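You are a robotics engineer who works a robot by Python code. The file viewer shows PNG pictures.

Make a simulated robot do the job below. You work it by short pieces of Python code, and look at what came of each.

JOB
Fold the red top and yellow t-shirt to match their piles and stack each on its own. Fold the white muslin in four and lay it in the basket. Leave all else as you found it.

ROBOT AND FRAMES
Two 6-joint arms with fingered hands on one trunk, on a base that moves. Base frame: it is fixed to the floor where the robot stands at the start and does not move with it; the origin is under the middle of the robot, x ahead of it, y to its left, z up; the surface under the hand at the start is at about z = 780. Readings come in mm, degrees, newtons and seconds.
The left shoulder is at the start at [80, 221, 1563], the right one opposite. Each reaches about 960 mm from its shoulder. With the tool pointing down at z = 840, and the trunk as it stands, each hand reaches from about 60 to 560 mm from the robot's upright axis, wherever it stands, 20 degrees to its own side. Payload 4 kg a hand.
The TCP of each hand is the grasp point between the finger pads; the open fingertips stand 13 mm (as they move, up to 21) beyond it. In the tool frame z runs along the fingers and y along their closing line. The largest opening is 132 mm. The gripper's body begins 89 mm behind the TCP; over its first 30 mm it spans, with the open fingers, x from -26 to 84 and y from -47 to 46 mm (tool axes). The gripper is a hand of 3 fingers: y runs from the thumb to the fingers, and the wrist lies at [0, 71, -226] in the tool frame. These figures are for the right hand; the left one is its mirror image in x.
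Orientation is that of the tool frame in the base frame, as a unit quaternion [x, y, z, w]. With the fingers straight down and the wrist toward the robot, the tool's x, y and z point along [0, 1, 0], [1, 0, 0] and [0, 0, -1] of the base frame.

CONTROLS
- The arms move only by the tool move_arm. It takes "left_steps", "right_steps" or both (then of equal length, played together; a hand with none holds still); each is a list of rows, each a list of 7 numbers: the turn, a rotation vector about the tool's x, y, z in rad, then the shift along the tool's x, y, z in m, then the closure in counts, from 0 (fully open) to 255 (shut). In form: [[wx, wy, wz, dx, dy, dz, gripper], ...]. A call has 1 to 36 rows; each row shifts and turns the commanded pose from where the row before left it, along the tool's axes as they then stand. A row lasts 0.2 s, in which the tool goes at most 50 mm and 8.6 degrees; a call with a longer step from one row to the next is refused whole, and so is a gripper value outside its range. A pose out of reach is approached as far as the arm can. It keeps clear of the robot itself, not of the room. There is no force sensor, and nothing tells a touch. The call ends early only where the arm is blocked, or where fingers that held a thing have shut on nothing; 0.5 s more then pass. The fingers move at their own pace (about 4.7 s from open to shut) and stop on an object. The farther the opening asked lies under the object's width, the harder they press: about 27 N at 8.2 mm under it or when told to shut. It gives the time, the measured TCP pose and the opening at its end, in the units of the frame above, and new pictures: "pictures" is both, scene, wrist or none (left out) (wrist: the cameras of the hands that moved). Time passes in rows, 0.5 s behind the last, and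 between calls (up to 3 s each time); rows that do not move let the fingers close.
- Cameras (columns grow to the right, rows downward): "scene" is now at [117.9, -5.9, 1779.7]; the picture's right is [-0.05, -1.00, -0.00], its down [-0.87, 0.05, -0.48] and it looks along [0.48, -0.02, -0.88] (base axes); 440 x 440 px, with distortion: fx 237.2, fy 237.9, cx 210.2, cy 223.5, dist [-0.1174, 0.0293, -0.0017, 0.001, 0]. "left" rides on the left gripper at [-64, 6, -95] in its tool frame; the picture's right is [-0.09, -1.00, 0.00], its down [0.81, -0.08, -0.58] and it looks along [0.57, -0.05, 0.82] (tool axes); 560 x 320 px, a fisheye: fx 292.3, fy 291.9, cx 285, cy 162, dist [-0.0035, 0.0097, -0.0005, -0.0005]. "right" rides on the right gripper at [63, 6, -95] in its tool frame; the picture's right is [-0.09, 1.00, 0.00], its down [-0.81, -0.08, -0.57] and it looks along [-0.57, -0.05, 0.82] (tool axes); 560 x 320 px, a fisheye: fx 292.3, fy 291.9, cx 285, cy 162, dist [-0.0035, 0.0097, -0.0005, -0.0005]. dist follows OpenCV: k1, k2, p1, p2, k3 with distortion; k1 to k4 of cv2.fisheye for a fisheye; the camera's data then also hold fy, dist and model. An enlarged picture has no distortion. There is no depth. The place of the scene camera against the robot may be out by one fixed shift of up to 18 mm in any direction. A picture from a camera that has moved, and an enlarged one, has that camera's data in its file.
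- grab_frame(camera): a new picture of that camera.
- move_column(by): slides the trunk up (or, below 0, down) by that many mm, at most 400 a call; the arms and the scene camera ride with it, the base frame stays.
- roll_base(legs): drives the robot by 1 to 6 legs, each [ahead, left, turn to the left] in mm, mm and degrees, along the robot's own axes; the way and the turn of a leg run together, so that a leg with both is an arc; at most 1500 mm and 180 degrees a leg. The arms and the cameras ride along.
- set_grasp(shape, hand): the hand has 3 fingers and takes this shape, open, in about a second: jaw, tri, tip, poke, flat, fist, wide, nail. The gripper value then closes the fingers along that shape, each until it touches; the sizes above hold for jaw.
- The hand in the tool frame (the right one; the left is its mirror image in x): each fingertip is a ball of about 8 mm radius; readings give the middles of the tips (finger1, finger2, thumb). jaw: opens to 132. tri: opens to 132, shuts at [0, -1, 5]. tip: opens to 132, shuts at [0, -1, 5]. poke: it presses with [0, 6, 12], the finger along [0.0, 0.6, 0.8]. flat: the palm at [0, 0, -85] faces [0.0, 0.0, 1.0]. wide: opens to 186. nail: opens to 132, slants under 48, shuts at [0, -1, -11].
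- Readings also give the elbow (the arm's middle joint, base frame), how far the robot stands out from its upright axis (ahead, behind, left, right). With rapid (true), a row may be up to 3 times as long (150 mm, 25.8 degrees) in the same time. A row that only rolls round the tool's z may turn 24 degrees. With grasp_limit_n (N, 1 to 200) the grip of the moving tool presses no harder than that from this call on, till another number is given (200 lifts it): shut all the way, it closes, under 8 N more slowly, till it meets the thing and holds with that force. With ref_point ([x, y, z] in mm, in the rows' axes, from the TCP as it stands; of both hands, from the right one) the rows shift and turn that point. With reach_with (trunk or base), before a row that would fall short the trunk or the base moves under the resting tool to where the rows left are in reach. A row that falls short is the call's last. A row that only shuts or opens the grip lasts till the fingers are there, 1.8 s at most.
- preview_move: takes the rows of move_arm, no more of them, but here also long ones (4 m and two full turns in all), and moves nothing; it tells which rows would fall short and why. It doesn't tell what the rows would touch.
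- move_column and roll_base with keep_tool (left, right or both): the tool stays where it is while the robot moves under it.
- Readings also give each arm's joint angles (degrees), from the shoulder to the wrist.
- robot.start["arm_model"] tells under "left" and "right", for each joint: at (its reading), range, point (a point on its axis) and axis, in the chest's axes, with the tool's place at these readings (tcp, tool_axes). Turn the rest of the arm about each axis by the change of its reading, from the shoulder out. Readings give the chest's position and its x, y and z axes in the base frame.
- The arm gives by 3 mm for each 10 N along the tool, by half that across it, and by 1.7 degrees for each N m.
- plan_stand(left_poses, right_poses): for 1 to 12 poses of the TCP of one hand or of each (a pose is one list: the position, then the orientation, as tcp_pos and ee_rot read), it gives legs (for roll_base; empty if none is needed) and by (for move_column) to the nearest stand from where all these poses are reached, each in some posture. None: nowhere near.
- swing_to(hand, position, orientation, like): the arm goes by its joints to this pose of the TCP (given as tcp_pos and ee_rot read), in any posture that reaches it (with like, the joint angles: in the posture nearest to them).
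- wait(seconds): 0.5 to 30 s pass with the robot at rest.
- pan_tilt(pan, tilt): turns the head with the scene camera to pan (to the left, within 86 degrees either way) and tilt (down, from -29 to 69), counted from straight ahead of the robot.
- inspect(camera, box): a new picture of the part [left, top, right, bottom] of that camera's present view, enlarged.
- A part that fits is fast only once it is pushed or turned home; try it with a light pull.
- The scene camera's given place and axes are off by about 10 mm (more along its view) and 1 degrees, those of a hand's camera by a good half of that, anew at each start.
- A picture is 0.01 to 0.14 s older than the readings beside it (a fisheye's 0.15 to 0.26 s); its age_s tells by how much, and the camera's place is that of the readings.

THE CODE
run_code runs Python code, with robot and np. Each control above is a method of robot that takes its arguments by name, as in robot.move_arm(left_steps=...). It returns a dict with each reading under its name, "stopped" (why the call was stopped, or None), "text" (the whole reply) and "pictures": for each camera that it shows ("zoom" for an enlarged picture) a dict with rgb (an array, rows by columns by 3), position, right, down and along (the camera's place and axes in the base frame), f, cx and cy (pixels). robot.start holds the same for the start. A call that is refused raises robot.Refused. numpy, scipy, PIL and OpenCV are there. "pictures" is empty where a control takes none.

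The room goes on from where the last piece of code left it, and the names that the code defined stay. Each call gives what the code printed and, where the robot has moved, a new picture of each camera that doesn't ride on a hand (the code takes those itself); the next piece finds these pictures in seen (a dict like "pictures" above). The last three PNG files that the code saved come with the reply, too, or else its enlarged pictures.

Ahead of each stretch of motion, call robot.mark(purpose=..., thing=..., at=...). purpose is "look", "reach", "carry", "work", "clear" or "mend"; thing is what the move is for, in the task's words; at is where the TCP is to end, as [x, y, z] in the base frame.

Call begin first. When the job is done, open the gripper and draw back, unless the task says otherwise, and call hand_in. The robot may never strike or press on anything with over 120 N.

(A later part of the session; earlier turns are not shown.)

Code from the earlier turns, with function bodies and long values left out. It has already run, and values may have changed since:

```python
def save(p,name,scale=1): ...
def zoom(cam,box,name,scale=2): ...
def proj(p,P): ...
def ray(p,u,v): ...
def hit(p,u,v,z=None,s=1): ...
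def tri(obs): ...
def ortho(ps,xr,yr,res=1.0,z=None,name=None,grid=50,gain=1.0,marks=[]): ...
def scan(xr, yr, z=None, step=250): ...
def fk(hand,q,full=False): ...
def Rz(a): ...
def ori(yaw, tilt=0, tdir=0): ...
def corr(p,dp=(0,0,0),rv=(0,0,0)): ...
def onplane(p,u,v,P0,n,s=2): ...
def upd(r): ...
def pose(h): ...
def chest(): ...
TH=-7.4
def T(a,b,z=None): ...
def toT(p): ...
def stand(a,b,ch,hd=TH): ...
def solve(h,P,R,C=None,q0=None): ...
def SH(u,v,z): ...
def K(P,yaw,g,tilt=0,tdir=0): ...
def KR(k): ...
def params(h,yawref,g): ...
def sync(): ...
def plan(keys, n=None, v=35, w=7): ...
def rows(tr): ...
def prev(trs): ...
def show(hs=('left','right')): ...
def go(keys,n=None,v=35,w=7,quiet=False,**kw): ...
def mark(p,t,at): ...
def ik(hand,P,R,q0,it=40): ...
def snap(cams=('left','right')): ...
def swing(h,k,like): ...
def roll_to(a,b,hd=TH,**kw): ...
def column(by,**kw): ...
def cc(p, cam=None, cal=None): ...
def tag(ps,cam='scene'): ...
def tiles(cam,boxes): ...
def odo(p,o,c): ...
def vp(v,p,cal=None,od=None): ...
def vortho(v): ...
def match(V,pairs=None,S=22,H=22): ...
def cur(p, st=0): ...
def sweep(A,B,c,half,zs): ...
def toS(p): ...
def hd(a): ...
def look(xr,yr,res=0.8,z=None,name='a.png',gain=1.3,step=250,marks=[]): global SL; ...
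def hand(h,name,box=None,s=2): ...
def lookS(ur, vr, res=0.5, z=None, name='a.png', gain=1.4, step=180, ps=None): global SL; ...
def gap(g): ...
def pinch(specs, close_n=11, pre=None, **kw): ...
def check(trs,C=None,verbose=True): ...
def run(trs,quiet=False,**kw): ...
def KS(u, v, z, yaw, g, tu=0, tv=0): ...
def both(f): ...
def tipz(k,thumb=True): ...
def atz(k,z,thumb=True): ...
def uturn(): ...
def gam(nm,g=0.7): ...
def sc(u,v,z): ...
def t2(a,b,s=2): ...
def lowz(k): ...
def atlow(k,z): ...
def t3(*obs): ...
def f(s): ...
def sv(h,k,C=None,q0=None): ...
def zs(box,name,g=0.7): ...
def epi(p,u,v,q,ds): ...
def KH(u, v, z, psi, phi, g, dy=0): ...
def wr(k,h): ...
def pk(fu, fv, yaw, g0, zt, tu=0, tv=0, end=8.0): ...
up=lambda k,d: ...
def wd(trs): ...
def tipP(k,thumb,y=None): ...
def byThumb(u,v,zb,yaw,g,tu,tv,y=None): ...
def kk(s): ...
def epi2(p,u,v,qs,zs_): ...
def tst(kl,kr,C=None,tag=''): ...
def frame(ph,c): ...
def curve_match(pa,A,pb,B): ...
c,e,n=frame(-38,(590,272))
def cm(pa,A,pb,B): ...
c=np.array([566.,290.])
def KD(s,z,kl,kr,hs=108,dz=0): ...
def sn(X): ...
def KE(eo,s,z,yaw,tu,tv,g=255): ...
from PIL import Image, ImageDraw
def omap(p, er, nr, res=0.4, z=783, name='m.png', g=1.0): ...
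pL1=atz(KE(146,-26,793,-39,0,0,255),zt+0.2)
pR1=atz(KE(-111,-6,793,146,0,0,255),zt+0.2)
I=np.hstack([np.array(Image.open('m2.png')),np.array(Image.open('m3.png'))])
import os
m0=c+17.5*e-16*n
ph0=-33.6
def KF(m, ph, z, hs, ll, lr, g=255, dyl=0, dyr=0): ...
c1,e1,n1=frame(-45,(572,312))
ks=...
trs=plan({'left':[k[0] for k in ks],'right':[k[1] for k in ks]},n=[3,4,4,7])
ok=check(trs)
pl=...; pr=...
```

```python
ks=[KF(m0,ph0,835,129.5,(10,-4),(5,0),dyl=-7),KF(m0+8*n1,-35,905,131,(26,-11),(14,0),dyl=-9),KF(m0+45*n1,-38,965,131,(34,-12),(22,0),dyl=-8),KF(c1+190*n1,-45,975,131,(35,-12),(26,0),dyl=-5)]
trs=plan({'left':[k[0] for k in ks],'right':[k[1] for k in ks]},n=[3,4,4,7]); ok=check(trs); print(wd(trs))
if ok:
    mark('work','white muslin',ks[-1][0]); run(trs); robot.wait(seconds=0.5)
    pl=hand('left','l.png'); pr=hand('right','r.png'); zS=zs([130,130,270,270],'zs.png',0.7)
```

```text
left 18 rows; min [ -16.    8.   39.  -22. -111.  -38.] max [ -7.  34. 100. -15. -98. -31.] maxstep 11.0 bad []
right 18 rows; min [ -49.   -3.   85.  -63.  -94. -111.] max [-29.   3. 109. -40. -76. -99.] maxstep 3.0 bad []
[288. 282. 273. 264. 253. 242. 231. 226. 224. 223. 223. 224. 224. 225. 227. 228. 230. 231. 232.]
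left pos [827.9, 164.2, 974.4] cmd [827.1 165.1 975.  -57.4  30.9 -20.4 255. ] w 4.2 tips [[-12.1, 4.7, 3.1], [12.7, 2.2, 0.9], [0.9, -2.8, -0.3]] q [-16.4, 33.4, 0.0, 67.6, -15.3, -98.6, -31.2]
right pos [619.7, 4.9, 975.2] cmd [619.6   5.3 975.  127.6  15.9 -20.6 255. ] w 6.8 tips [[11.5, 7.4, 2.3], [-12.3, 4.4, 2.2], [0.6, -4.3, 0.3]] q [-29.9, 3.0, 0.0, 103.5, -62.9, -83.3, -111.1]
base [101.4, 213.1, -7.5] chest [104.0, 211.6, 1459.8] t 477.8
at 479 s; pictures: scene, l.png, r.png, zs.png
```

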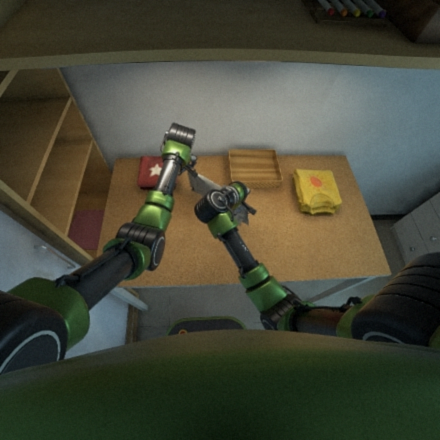

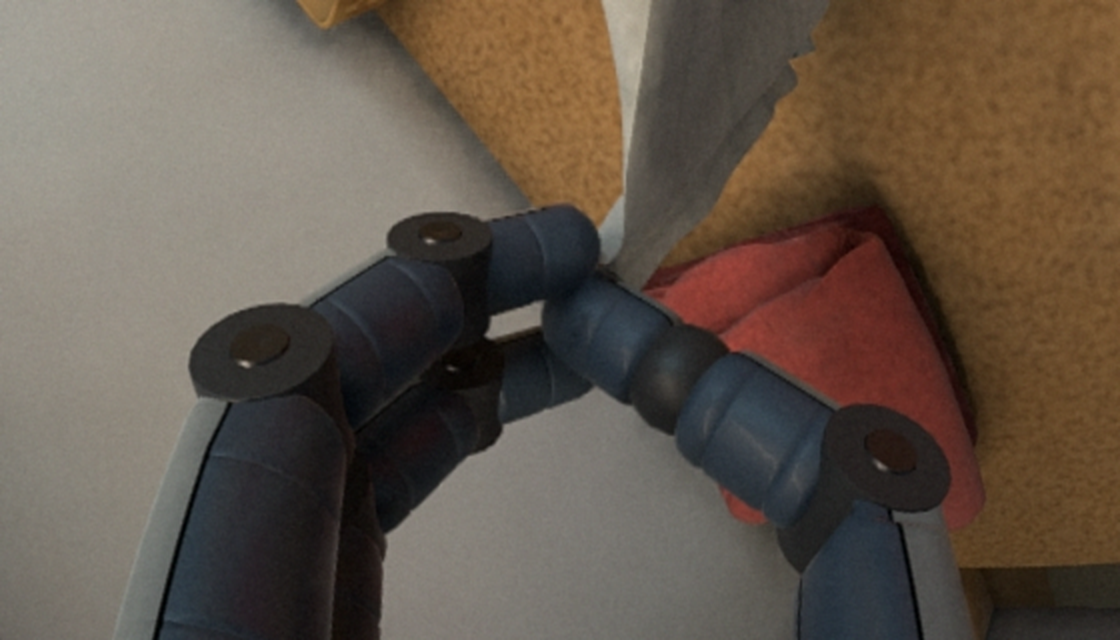

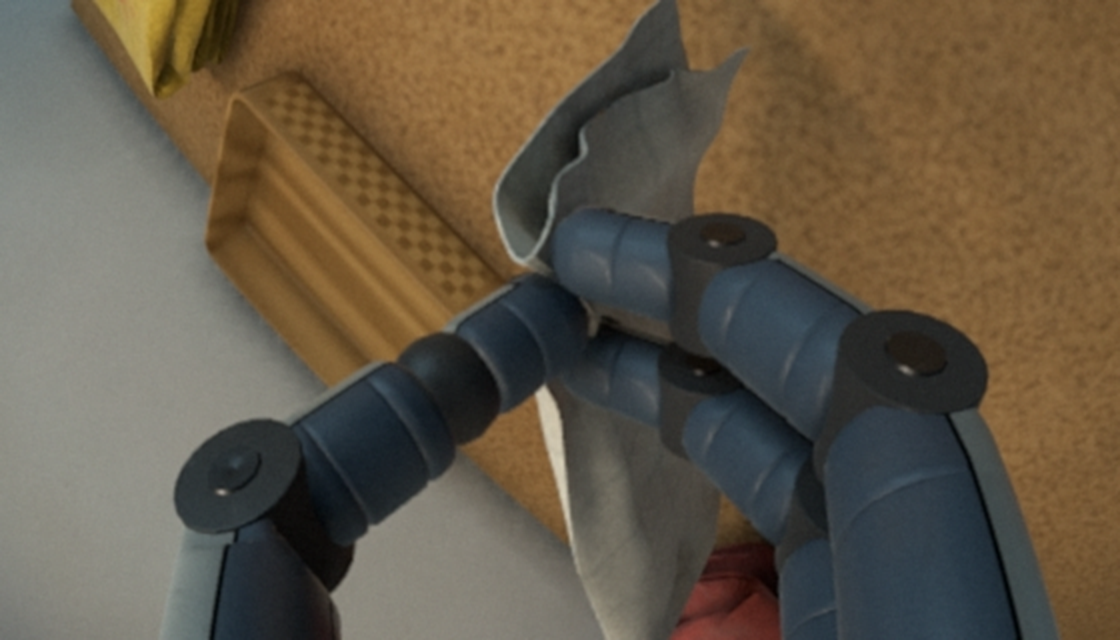

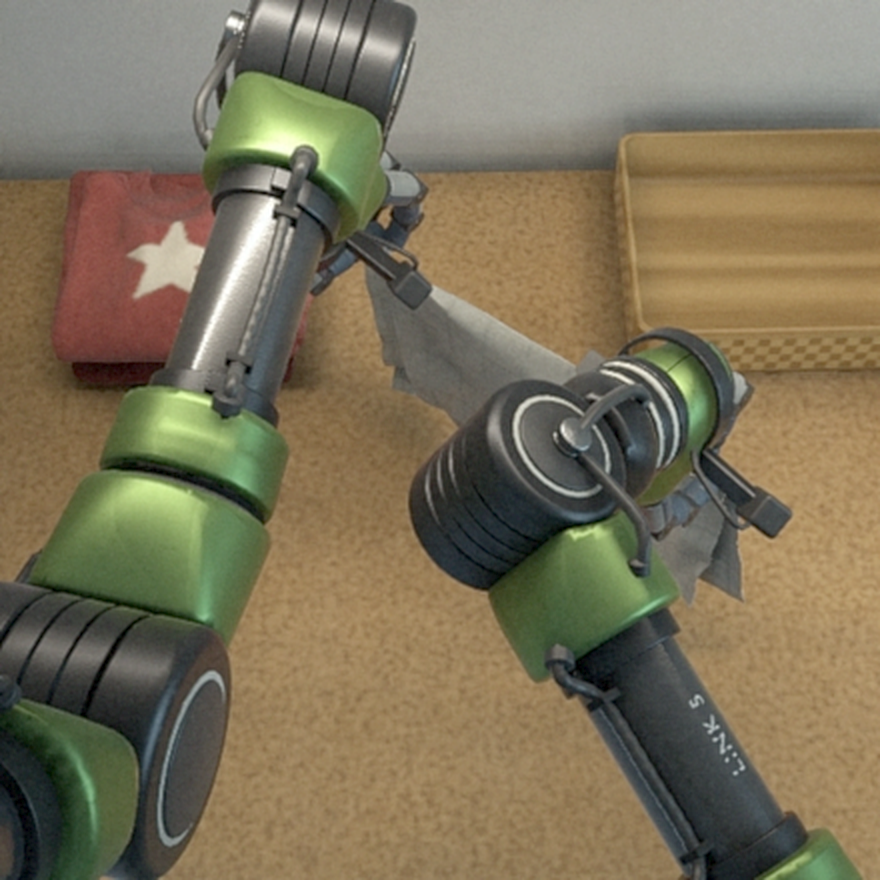

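```python
zS2=zs([178,165,218,205],'zs.png',0.7)
zl=hand('left','zl.png',[280,0,440,160]); gam('zl.png',0.6)
def sn1(X):
    p=toS(X)-c1; return np.round([p@e1,p@n1,X[2]]).tolist()
for a,b in [((zS,742,599),(pr,668,0)),((zS,692,603),(pr,748,47))]:
    X,er=tri([(a[0],a[1]/2,a[2]/2),(b[0],b[1]/2,b[2]/2)]); print(sn1(X),er)
for a,b in [((zS,394,390),(pl,815,48)),((zS,384,363),(pl,790,60)),((zS,384,363),(pl,795,85))]:
    X,er=tri([(a[0],a[1]/2,a[2]/2),(b[0],b[1]/2,b[2]/2)]); print(sn1(X),er)
```

```text
[-172.0, 221.0, 816.0] [2.8, 2.8]
[-157.0, 183.0, 844.0] [0.9, 0.9]
[127.0, 190.0, 807.0] [1.0, 1.0]
[127.0, 189.0, 840.0] [3.7, 3.7]
[134.0, 190.0, 834.0] [0.9, 0.9]
at 479 s; pictures: zs.png, zl.png
```

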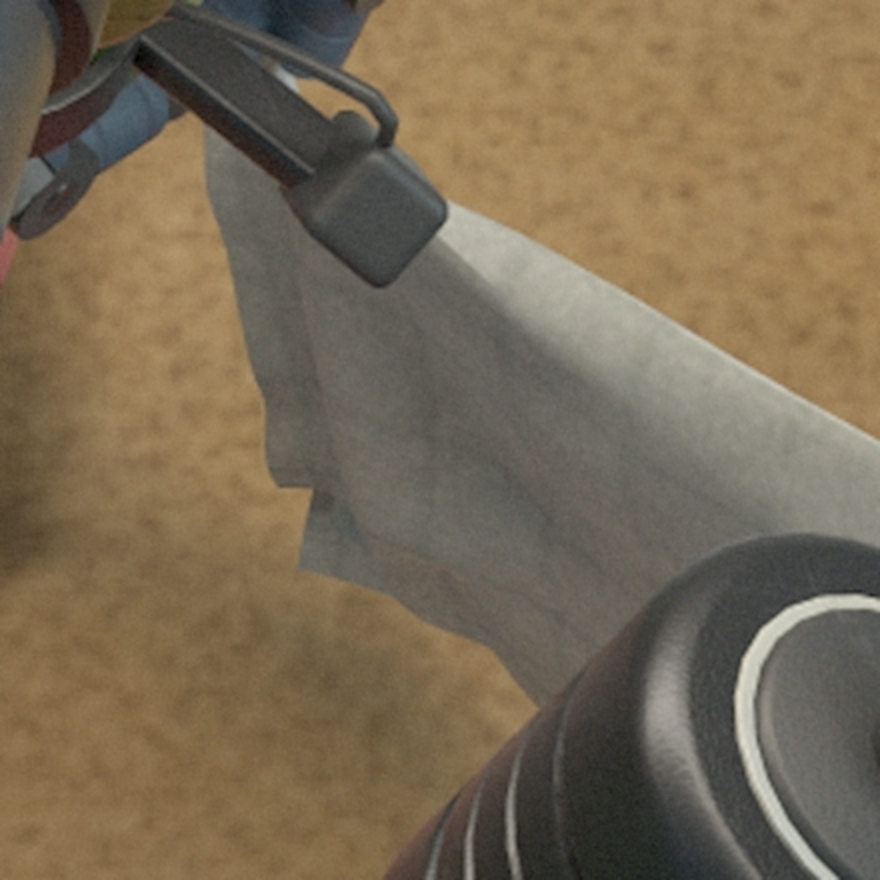

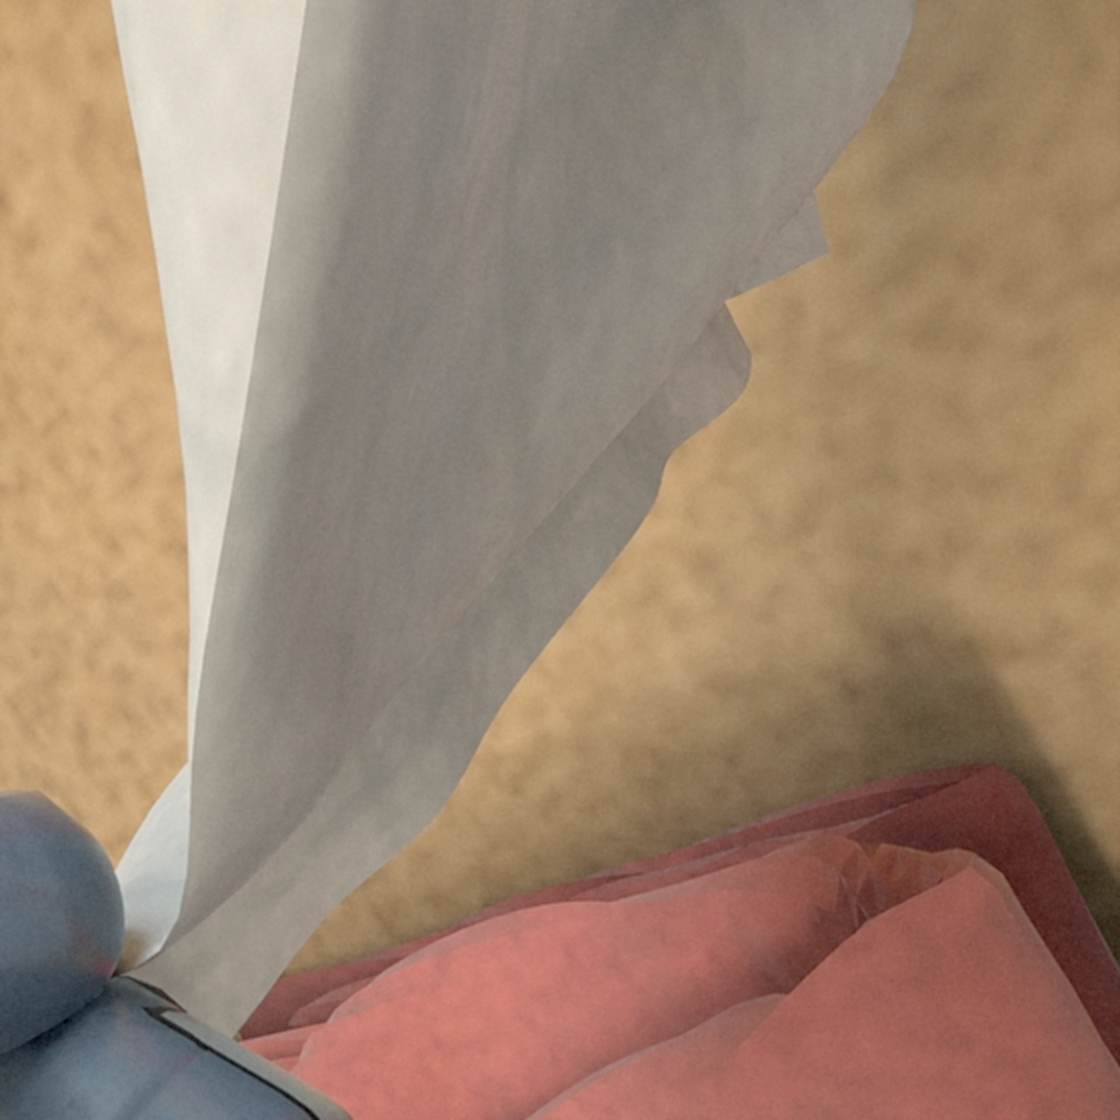

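```python
def KG(s,z,g=255,ll=(32,-6),lr=(24,3)): return KF(c1+s*n1,-45,z,131,ll,lr,g,dyl=-5)
ks=[KG(186,935,ll=(34,-10)),KG(158,900,ll=(33,-9)),KG(108,866,ll=(32,-7)),KG(52,832,ll=(31,-5)),KG(10,806,ll=(30,-2),lr=(25,2)),KG(-8,799,ll=(29,0),lr=(25,0)),
    KG(-10,804,200,ll=(28,0),lr=(25,0)),KG(-32,810,192,ll=(24,0),lr=(22,0)),KG(-36,870,190,ll=(22,0),lr=(16,0))]
print([(round(lowz(k[0])),round(lowz(k[1]))) for k in ks])
trs=plan({'left':[k[0] for k in ks],'right':[k[1] for k in ks]},n=[3,3,4,4,3,2,6,3,3]); ok=check(trs); print(wd(trs))
if ok:
    mark('work','white muslin',ks[5][0]); 
    i=19; run({h:t[:i+1] for h,t in trs.items()})
    pl=hand('left','l.png'); pr=hand('right','r.png'); zS=zs([120,160,260,300],'zs.png',0.8)
```

```text
[(919, 919), (884, 884), (850, 850), (816, 816), (790, 790), (783, 783), (782, 782), (788, 788), (849, 850)]
left 31 rows; min [ -16.   14.   58.  -15. -107.  -52.] max [ -0.  34.  83. -10. -88. -31.] maxstep 5.0 bad []
right 31 rows; min [ -60.   -1.   72.  -64. -102. -111.] max [-29.   5. 103. -56. -78. -72.] maxstep 7.0 bad []
[232. 237. 243. 248. 249. 251. 253. 255. 257. 260. 262. 264. 266. 268. 271. 275. 279. 282. 284. 285. 286. 286. 286. 286. 286. 287. 288. 289. 289. 287. 284.
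 282.]
left pos [706.7, 322.6, 798.8] cmd [706.3 322.  799.  -57.4  17.7 -23.  255. ] w 4.2 tips [[-12.1, 4.7, 3.1], [12.7, 2.2, 0.9], [0.9, -2.8, -0.3]] q [-0.6, 14.7, 0.0, 69.0, -10.0, -89.4, -48.1]
right pos [498.3, 162.0, 799.2] cmd [498.7 162.1 799.  127.6  15.3 -19.8 255. ] w 6.8 tips [[11.5, 7.4, 2.3], [-12.3, 4.4, 2.2], [0.6, -4.3, 0.3]] q [-58.4, 4.7, 0.0, 72.1, -62.6, -96.2, -72.3]
base [101.4, 213.1, -7.5] chest [103.4, 212.6, 1459.8] t 484.2
at 484 s; pictures: scene, l.png, r.png, zs.png
```

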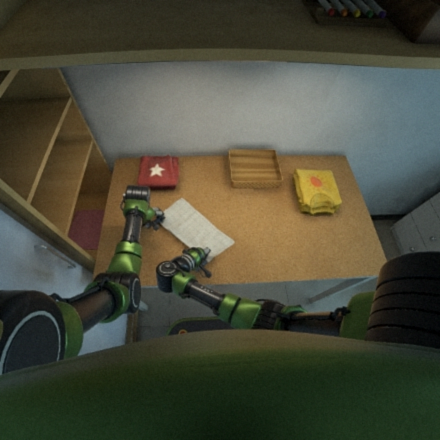

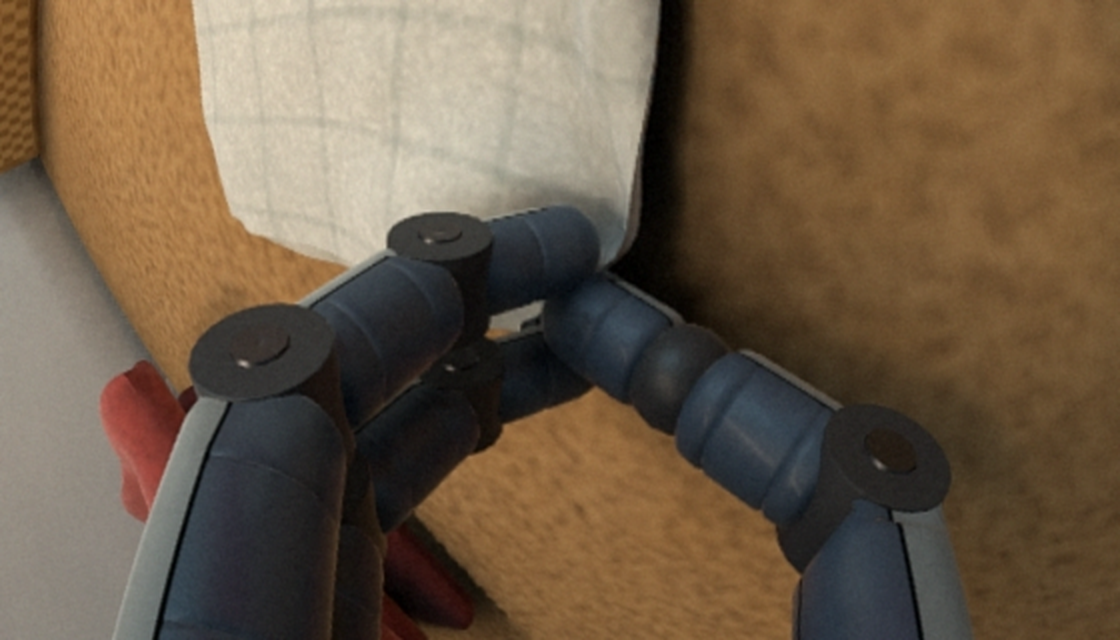

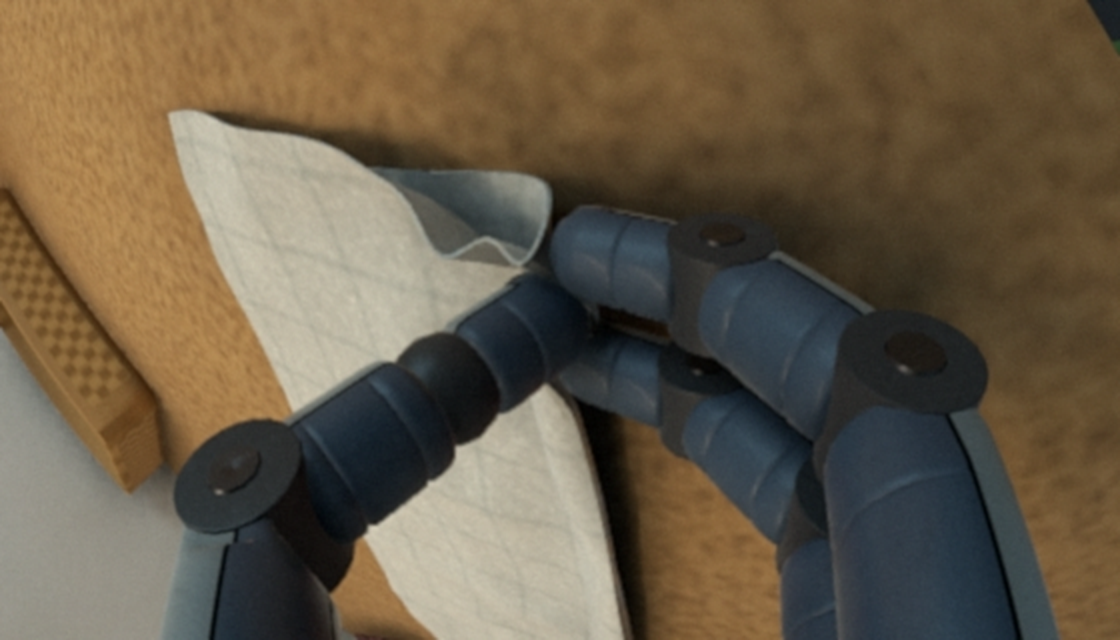

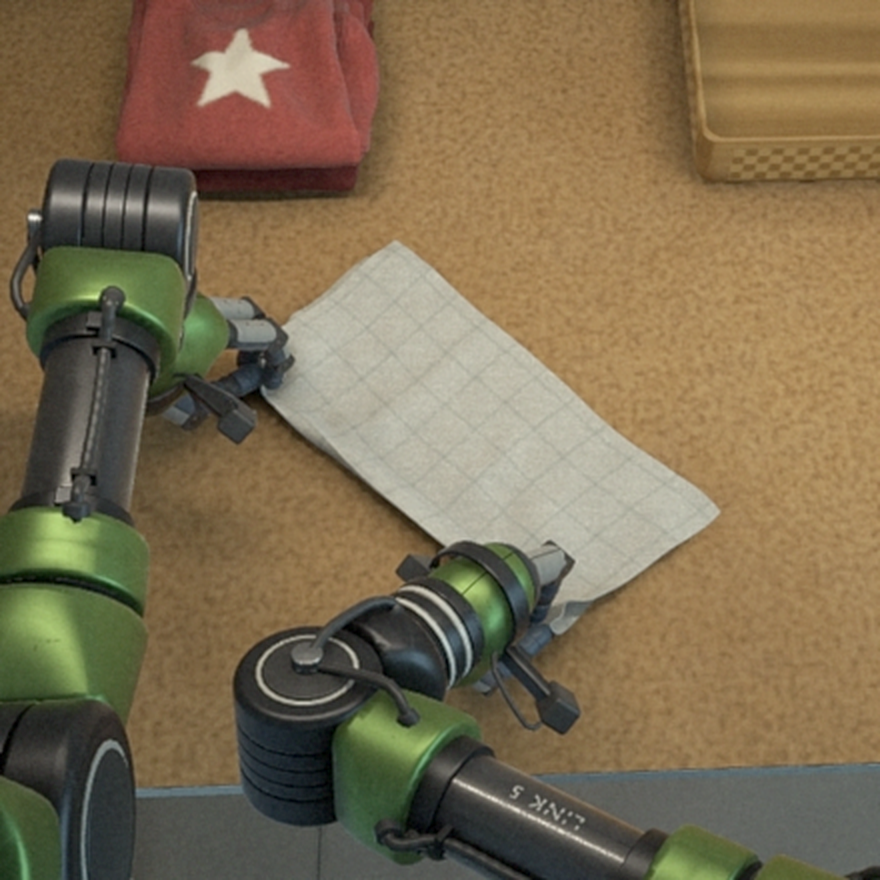

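```python
mark('clear','white muslin',ks[-1][0]); run({h:t[i:] for h,t in trs.items()})
pl=hand('left','l.png'); pr=hand('right','r.png'); zS=zs([130,175,250,295],'zs.png',0.8)
```

```text
left pos [690.0, 344.8, 869.9] cmd [689.2 344.2 870.  -57.4  13.4 -17.4 190. ] w 33.2 tips [[-11.6, 24.7, 5.3], [12.2, 25.0, 5.4], [0.5, -26.2, 4.1]] q [-0.6, 13.4, 0.0, 83.4, -15.4, -106.9, -52.1]
right pos [481.8, 183.7, 869.9] cmd [481.7 184.3 870.  127.6   9.8 -12.7 190. ] w 33.2 tips [[12.0, 24.8, 5.7], [-12.8, 23.7, 4.6], [-0.2, -25.1, 3.6]] q [-58.1, 1.7, 0.0, 91.6, -56.0, -102.6, -85.4]
base [101.4, 213.1, -7.5] chest [103.4, 212.6, 1459.7] t 487.2
at 487 s; pictures: scene, l.png, r.png, zs.png
```

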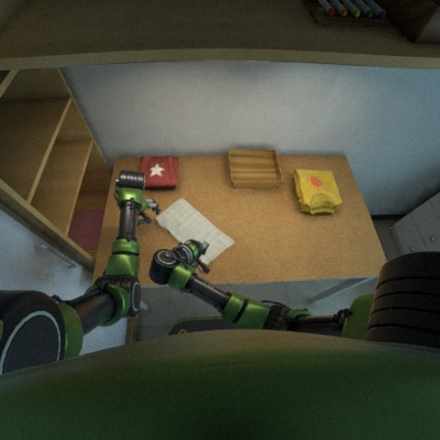

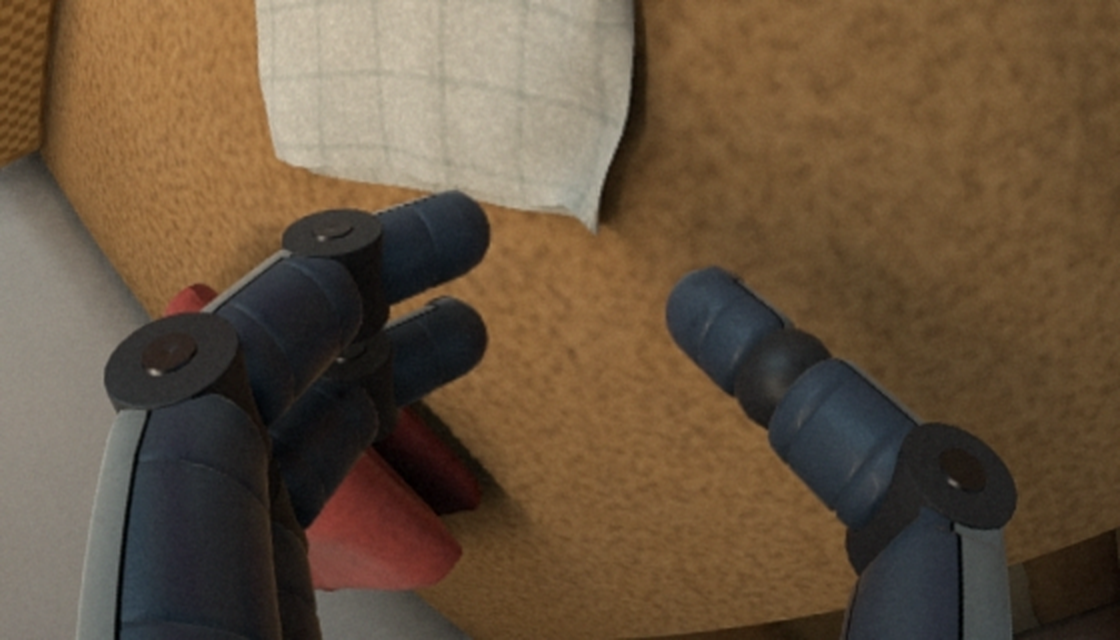

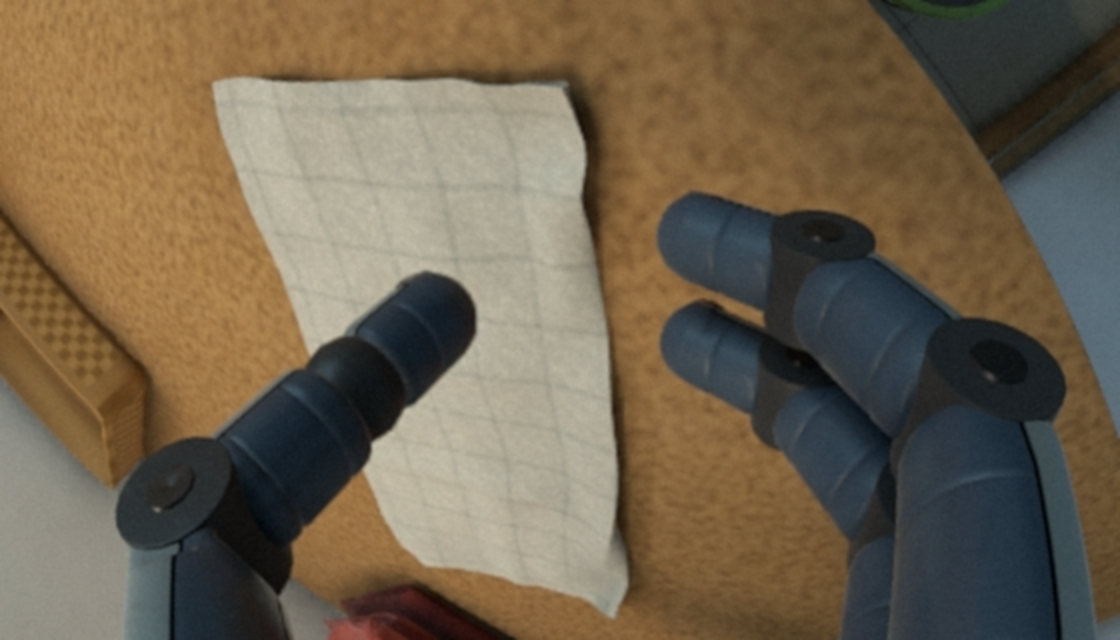

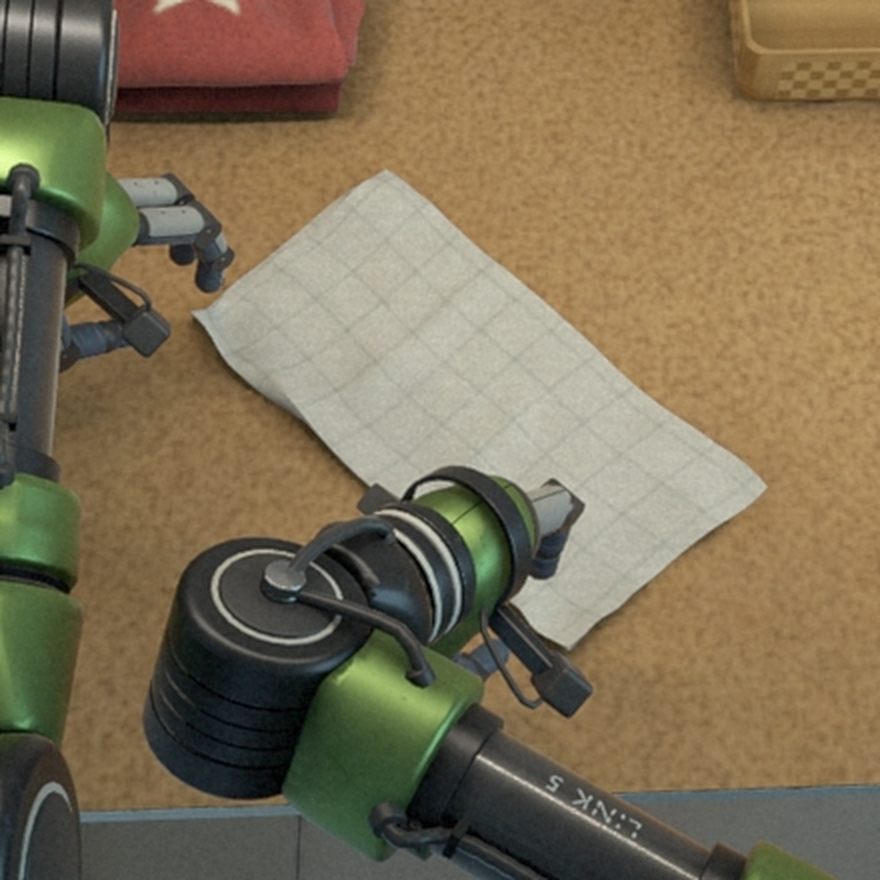

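```python
c,e,n=c1,e1,n1
omap(zS,(-200,200),(-60,220),z=785,name='m1.png'); omap(pr,(-200,200),(-60,220),z=785,name='m3.png',g=0.8)
I=np.vstack([np.array(Image.open('m1.png')),np.array(Image.open('m3.png'))]); Image.fromarray(I).save('m1.png'); os.remove('m3.png')
zr=hand('right','zr.png',[95,20,315,130]); gam('zr.png',0.8)
zl=hand('left','zl.png',[120,30,330,135]); gam('zl.png',0.8)
```

```text
at 487 s; pictures: m1.png, zr.png, zl.png
```

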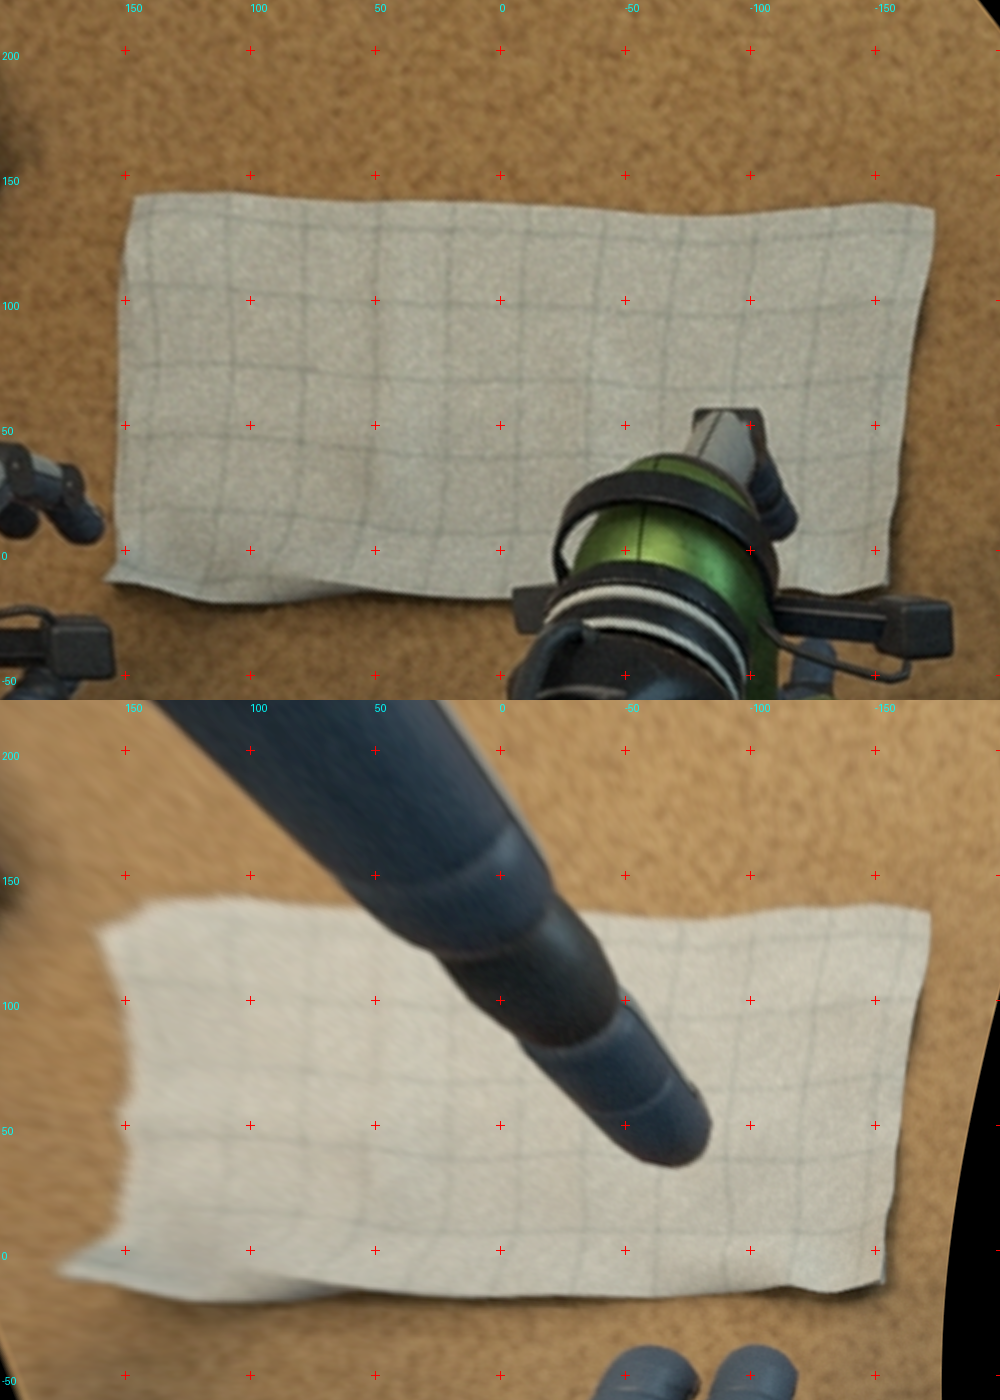

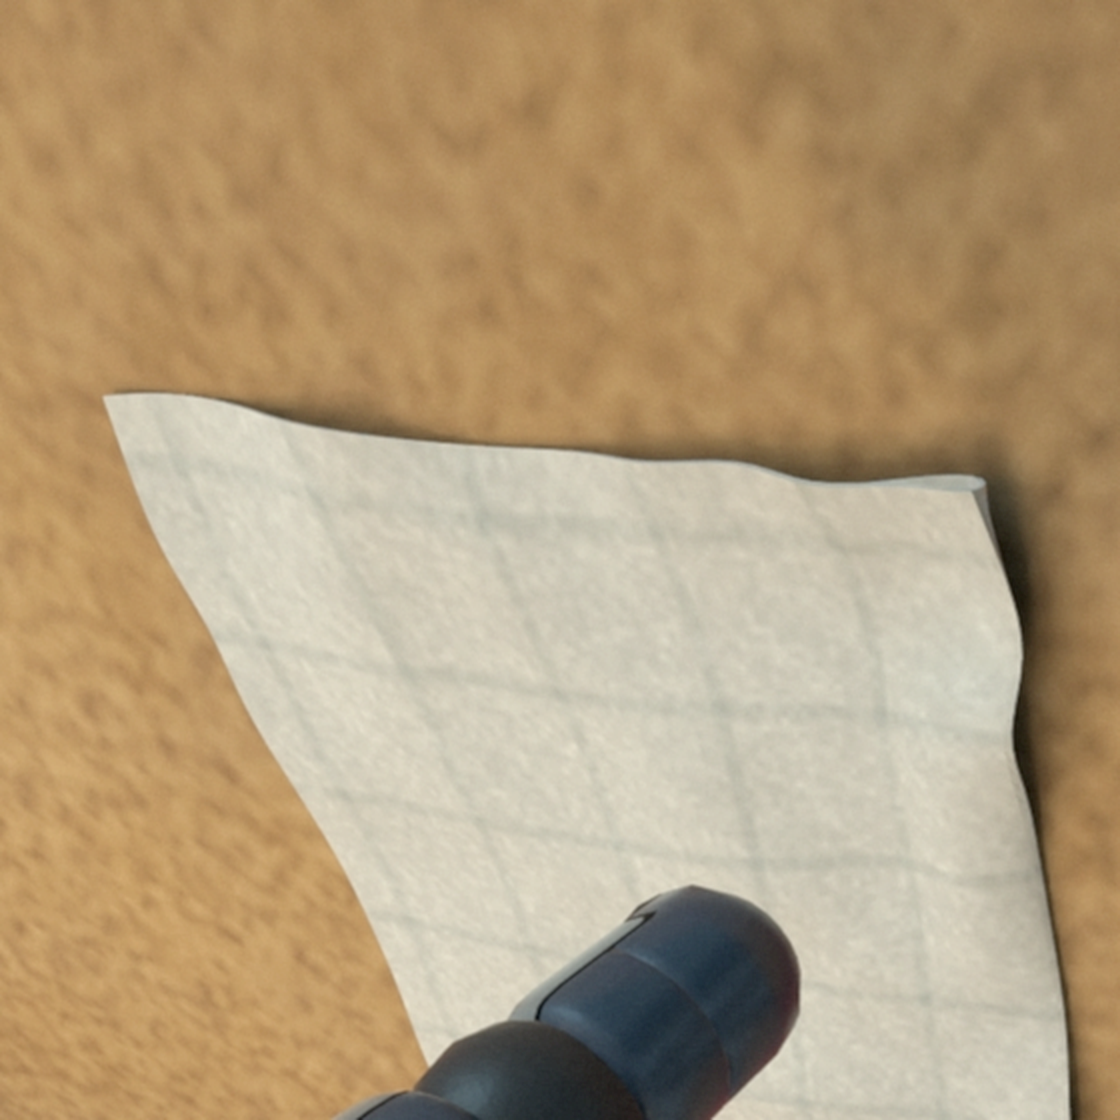

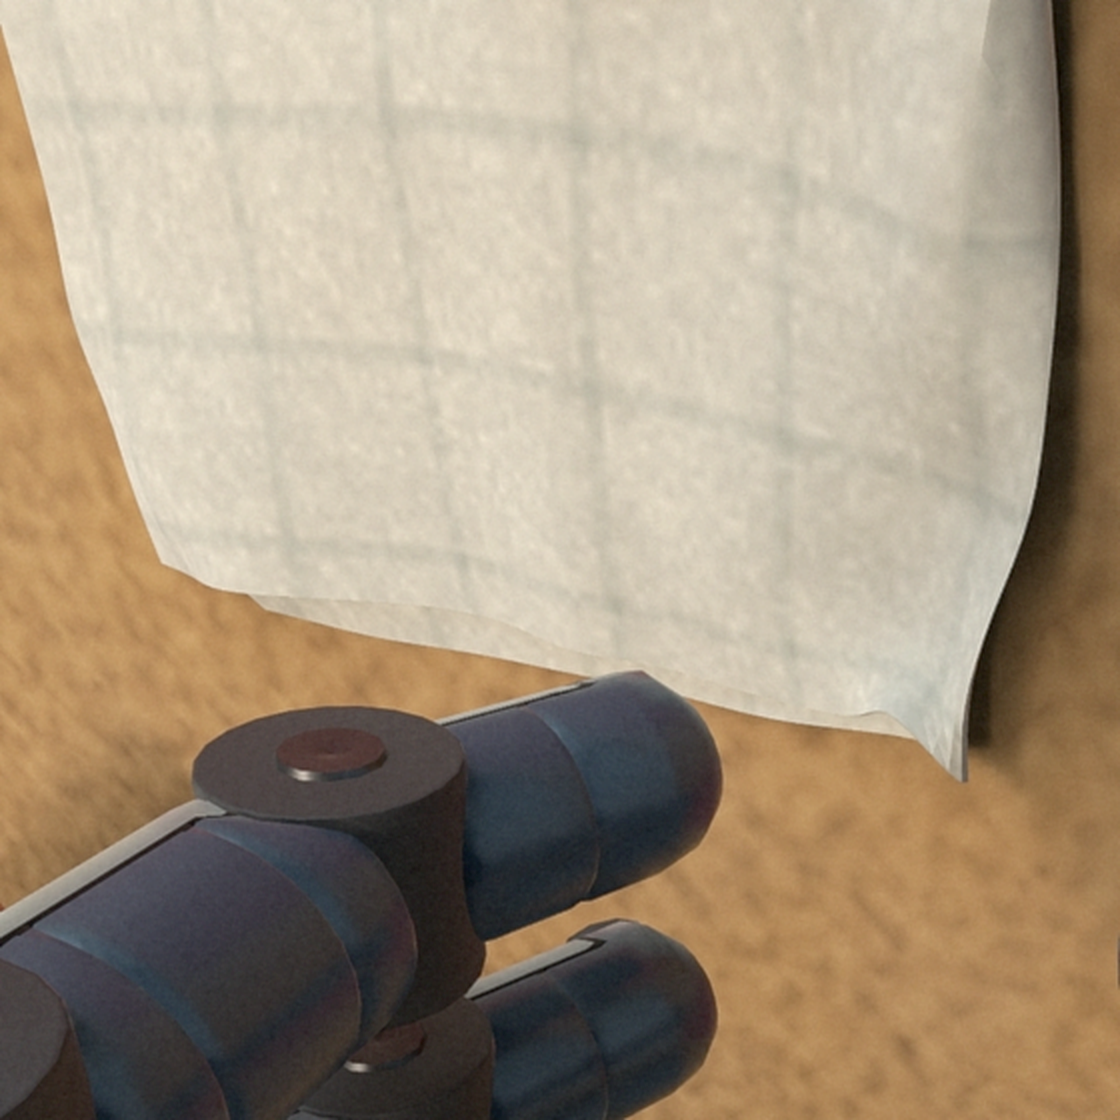

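```python
zB=zs([220,135,292,207],'zs.png',0.9)
zr=hand('right','zr.png',[0,90,160,250]); gam('zr.png',0.8)
print('A',sn(hit(zl,262,607,782,2)),'B',sn(hit(zl,160,562,785,2)))
```

```text
A [153.0, 121.0, 782.0] B [147.0, 139.0, 785.0]
at 487 s; pictures: zs.png, zr.png
```

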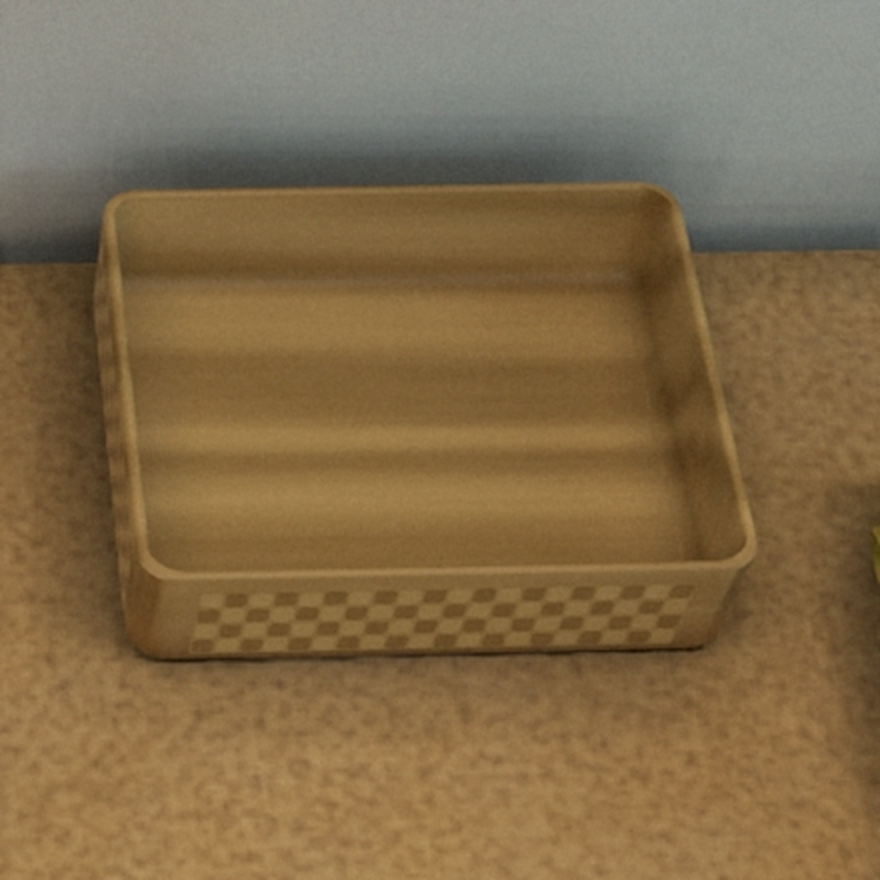

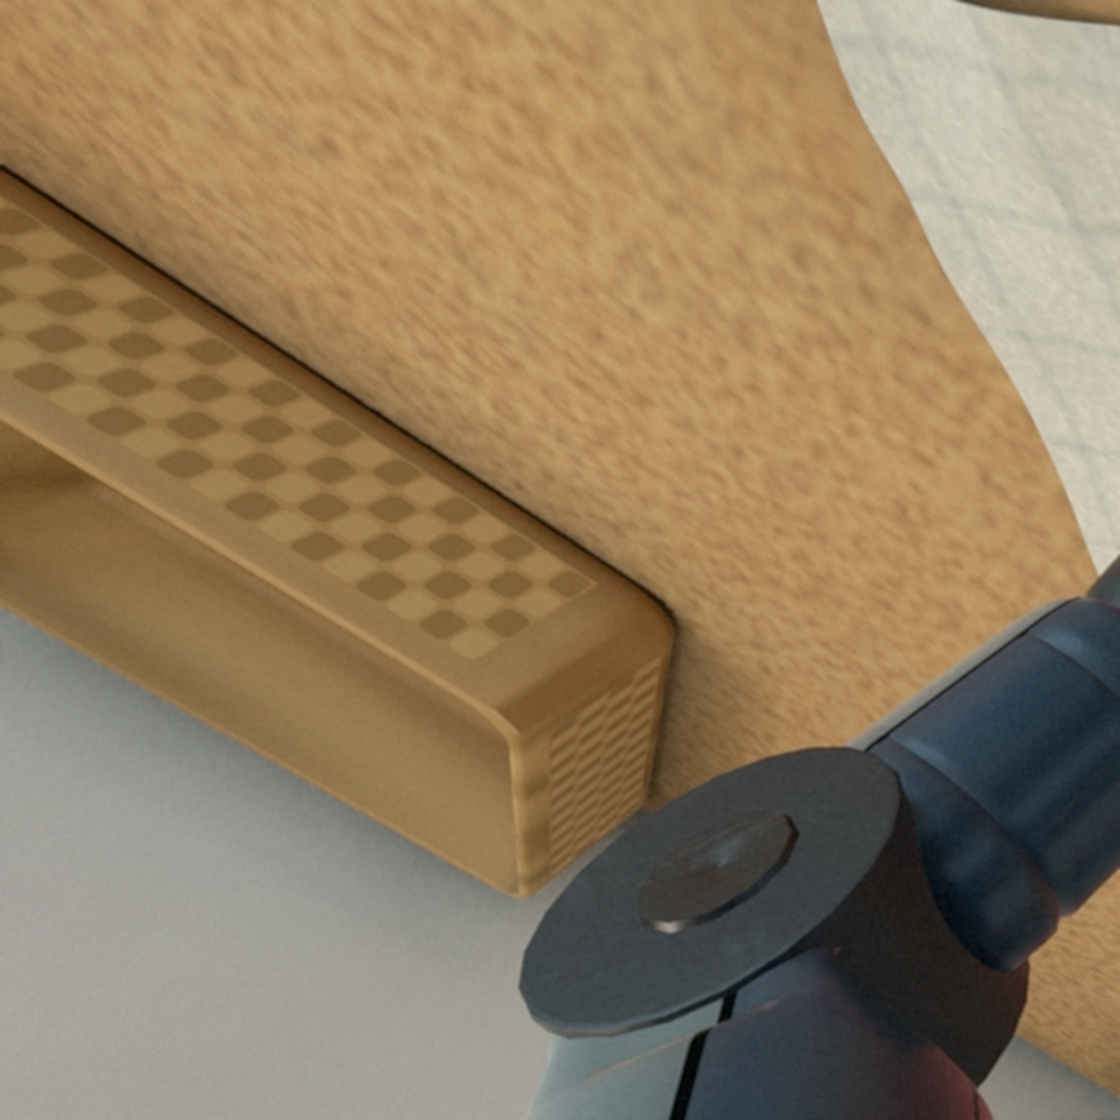

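```python
print('base',[toS(hit(zB,*uv,781,2)) for uv in [(160,659),(430,654),(690,648)]], [toS(hit(zr,*uv,781,2)) for uv in [(0,166),(330,385),(665,608),(650,800)]])
print('rim corner',t2((zB,150,572),(zr,515,730)),t2((zB,112,200),(zr,522,893)))
for z in (845,855,865): print(z,[toS(hit(zB,*uv,z,2)).tolist() for uv in [(450,570),(400,190),(135,500),(113,260),(742,500),(692,260)]],[toS(hit(zr,*uv,z,2)).tolist() for uv in [(10,418),(450,688),(517,800),(400,828),(10,608)]])
print('floor',[toS(hit(zB,*uv,785,2)).tolist() for uv in [(200,281),(600,276),(645,330),(690,540)]])
# second pinch
m2=c+(-5)*e+54*n; print(m2)
for a,b,hd in [(235,-20,20),(250,-60,15),(260,-60,0),(250,-100,15),(270,-30,10)]:
    for ch in(1460,1400):
        C=stand(a,b,ch,TH+hd)
        k=KF(m2,45,793,51,(0,7),(0,7),185); kl=k[0].copy(); kl[3]+=-180; 
        tst(kl,k[1],C,str((a,b,hd,ch)))
```

```text
base [array([821.9,  71.5]), array([820.4, -36.6]), array([ 819.4, -141.5])] [array([ 817.3, -132.9]), array([820.2, -34.9]), array([824.1,  80.3]), array([1010.8,   84.8])]
rim corner (array([825. ,  82.5]), np.float64(833.6), 2.3) (array([1019.2,   78.5]), np.float64(831.2), 0.8)
845 [[812.4, -31.1], [1007.0, -38.4], [850.1, 85.0], [972.7, 82.8], [841.7, -148.5], [964.8, -151.8]] [[778.0, -32.4], [781.6, 79.6], [842.6, 96.9], [951.4, 49.3], [952.7, -85.3]]
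855 [[804.6, -28.0], [997.0, -35.3], [841.9, 86.8], [963.1, 84.6], [833.6, -144.0], [955.3, -147.3]] [[741.0, -7.6], [744.1, 93.5], [799.3, 109.3], [897.6, 66.2], [898.7, -55.5]]
865 [[797.0, -25.0], [987.0, -32.2], [833.8, 88.4], [953.5, 86.2], [825.6, -139.6], [945.8, -142.9]] [[703.8, 17.0], [706.7, 107.4], [756.0, 121.5], [843.7, 83.0], [844.8, -25.7]]
floor [[1017.1, 36.1], [1014.1, -137.1], [983.0, -151.3], [870.3, -149.9]]
[606.64823228 270.28069991]
(235, -20, 20, 1460) l q[-7, -16, 100, -21, -48, -136] e0.0 w[501.0, 276.0],1017 | r q[-38, 8, 75, -4, -43, -162] e0.1 w[612.0, 164.0],1017 157
(235, -20, 20, 1400) l q[-7, -17, 111, -18, -58, -140] e0.1 w[501.0, 276.0],1017 | r q[-38, 7, 86, -4, -53, -163] e0.0 w[612.0, 164.0],1017 157
(250, -60, 15, 1460) l q[9, -19, 102, -12, -45, -150] e0.0 w[501.0, 276.0],1017 | r q[-46, 17, 64, -8, -40, -157] e0.0 w[612.0, 164.0],1017 157
(250, -60, 15, 1400) l q[9, -20, 113, -11, -54, -153] e0.0 w[501.0, 276.0],1017 | r q[-46, 15, 77, -7, -51, -159] e0.0 w[612.0, 164.0],1017 157
(260, -60, 0, 1460) l q[35, -27, 108, -1, -40, -167] e0.0 w[501.0, 276.0],1017 | r q[-59, 26, 49, -6, -35, -160] e0.2 w[612.0, 164.0],1017 157
(260, -60, 0, 1400) l q[35, -29, 119, -1, -50, -167] e0.0 w[501.0, 276.0],1017 | r q[-59, 23, 65, -5, -47, -162] e0.0 w[612.0, 164.0],1017 157
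(250, -100, 15, 1460) l q[16, -16, 100, -5, -44, -162] e0.0 w[501.0, 276.0],1017 | r q[-49, 24, 53, -11, -37, -153] e0.0 w[612.0, 164.0],1017 157
(250, -100, 15, 1400) l q[16, -17, 111, -4, -54, -163] e0.0 w[501.0, 276.0],1017 | r q[-49, 21, 68, -9, -49, -155] e0.0 w[612.0, 164.0],1017 157
(270, -30, 10, 1460) l q[11, -26, 107, -15, -43, -146] e0.0 w[501.0, 276.0],1017 | r q[-51, 13, 68, -7, -42, -158] e0.0 w[612.0, 164.0],1017 157
(270, -30, 10, 1400) l q[11, -27, 118, -13, -52, -149] e0.0 w[501.0, 276.0],1017 | r q[-51, 12, 81, -6, -52, -160] e0.0 w[612.0, 164.0],1017 157
at 487 s; pictures: none, as the robot has not moved
```

```python
def KQ(m,ph,z,hs,fw,inw,g=255):
    _,e2,n2=frame(ph,m); m=np.array(m,float)
    return KS(*(m+hs*e2),z,ph-180,g,*(fw*n2-inw*e2)),KS(*(m-hs*e2),z,ph+180,g,*(fw*n2+inw*e2))
m2=c+(-4.5)*e+54*n
for a,b,ch in [(265,-45,1460),(265,-45,1430)]:
    C=stand(a,b,ch); print(a,b,ch)
    tst(*KQ(m2,42,793,50,0,7,185),C,'pinch'); tst(*KQ(m2,42,965,50,18,8),C,'lift')
    tst(*KQ((680,110),20,975,50,22,8),C,'mid'); tst(*KQ((770,-32),0,965,50,26,8),C,'front'); tst(*KQ((900,-32),0,880,50,32,8),C,'over'); tst(*KQ((986,-32),0,812,50,36,8),C,'end')
```

```text
265 -45 1460
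pinch l q[34, -28, 108, 0, -40, -169] e0.0 w[502.0, 281.0],1017 | r q[-59, 22, 55, -9, -38, -155] e0.0 w[606.0, 166.0],1017 155
lift l q[30, -42, 138, -8, -38, -161] e0.2 w[452.0, 238.0],1156 | r q[-61, 10, 96, -14, -49, -154] e0.1 w[558.0, 120.0],1156 159
mid l q[-15, -33, 134, -35, -48, -131] e0.2 w[512.0, 133.0],1156 | r q[-49, -6, 115, -26, -51, -143] e0.0 w[566.0, -15.0],1156 158
front l q[-27, -13, 117, -29, -43, -141] e0.2 w[607.0, 46.0],1135 | r q[-31, -11, 116, -33, -46, -136] e0.0 w[607.0, -110.0],1135 156
over l q[-19, 3, 84, -44, -21, -126] e0.0 w[720.0, 45.0],1032 | r q[-23, 4, 82, -50, -23, -119] e0.1 w[720.0, -109.0],1032 154
end l q[-16, 22, 44, -131, -16, -38] e0.0 w[796.0, 44.0],951 | r q[-19, 23, 41, -127, -18, -40] e0.0 w[796.0, -108.0],951 153
265 -45 1430
pinch l q[34, -29, 114, 0, -45, -169] e0.0 w[502.0, 281.0],1017 | r q[-59, 21, 63, -8, -44, -157] e0.0 w[606.0, 166.0],1017 155
lift l q[30, -42, 143, -8, -44, -162] e0.1 w[452.0, 238.0],1156 | r q[-61, 11, 100, -14, -54, -156] e0.1 w[558.0, 120.0],1156 159
mid l q[-15, -32, 139, -33, -53, -135] e0.2 w[512.0, 133.0],1156 | r q[-49, -5, 119, -25, -56, -146] e0.0 w[566.0, -15.0],1156 158
front l q[-27, -12, 122, -27, -48, -144] e0.0 w[607.0, 46.0],1135 | r q[-31, -10, 120, -31, -50, -140] e0.0 w[607.0, -110.0],1135 156
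over l q[-19, 2, 89, -36, -25, -134] e0.0 w[720.0, 45.0],1032 | r q[-23, 4, 88, -41, -26, -128] e0.0 w[720.0, -109.0],1032 154
end l q[-16, 18, 55, -103, -12, -66] e0.1 w[796.0, 44.0],951 | r q[-19, 20, 52, -103, -15, -65] e0.0 w[796.0, -108.0],951 153
at 487 s; pictures: none, as the robot has not moved
```

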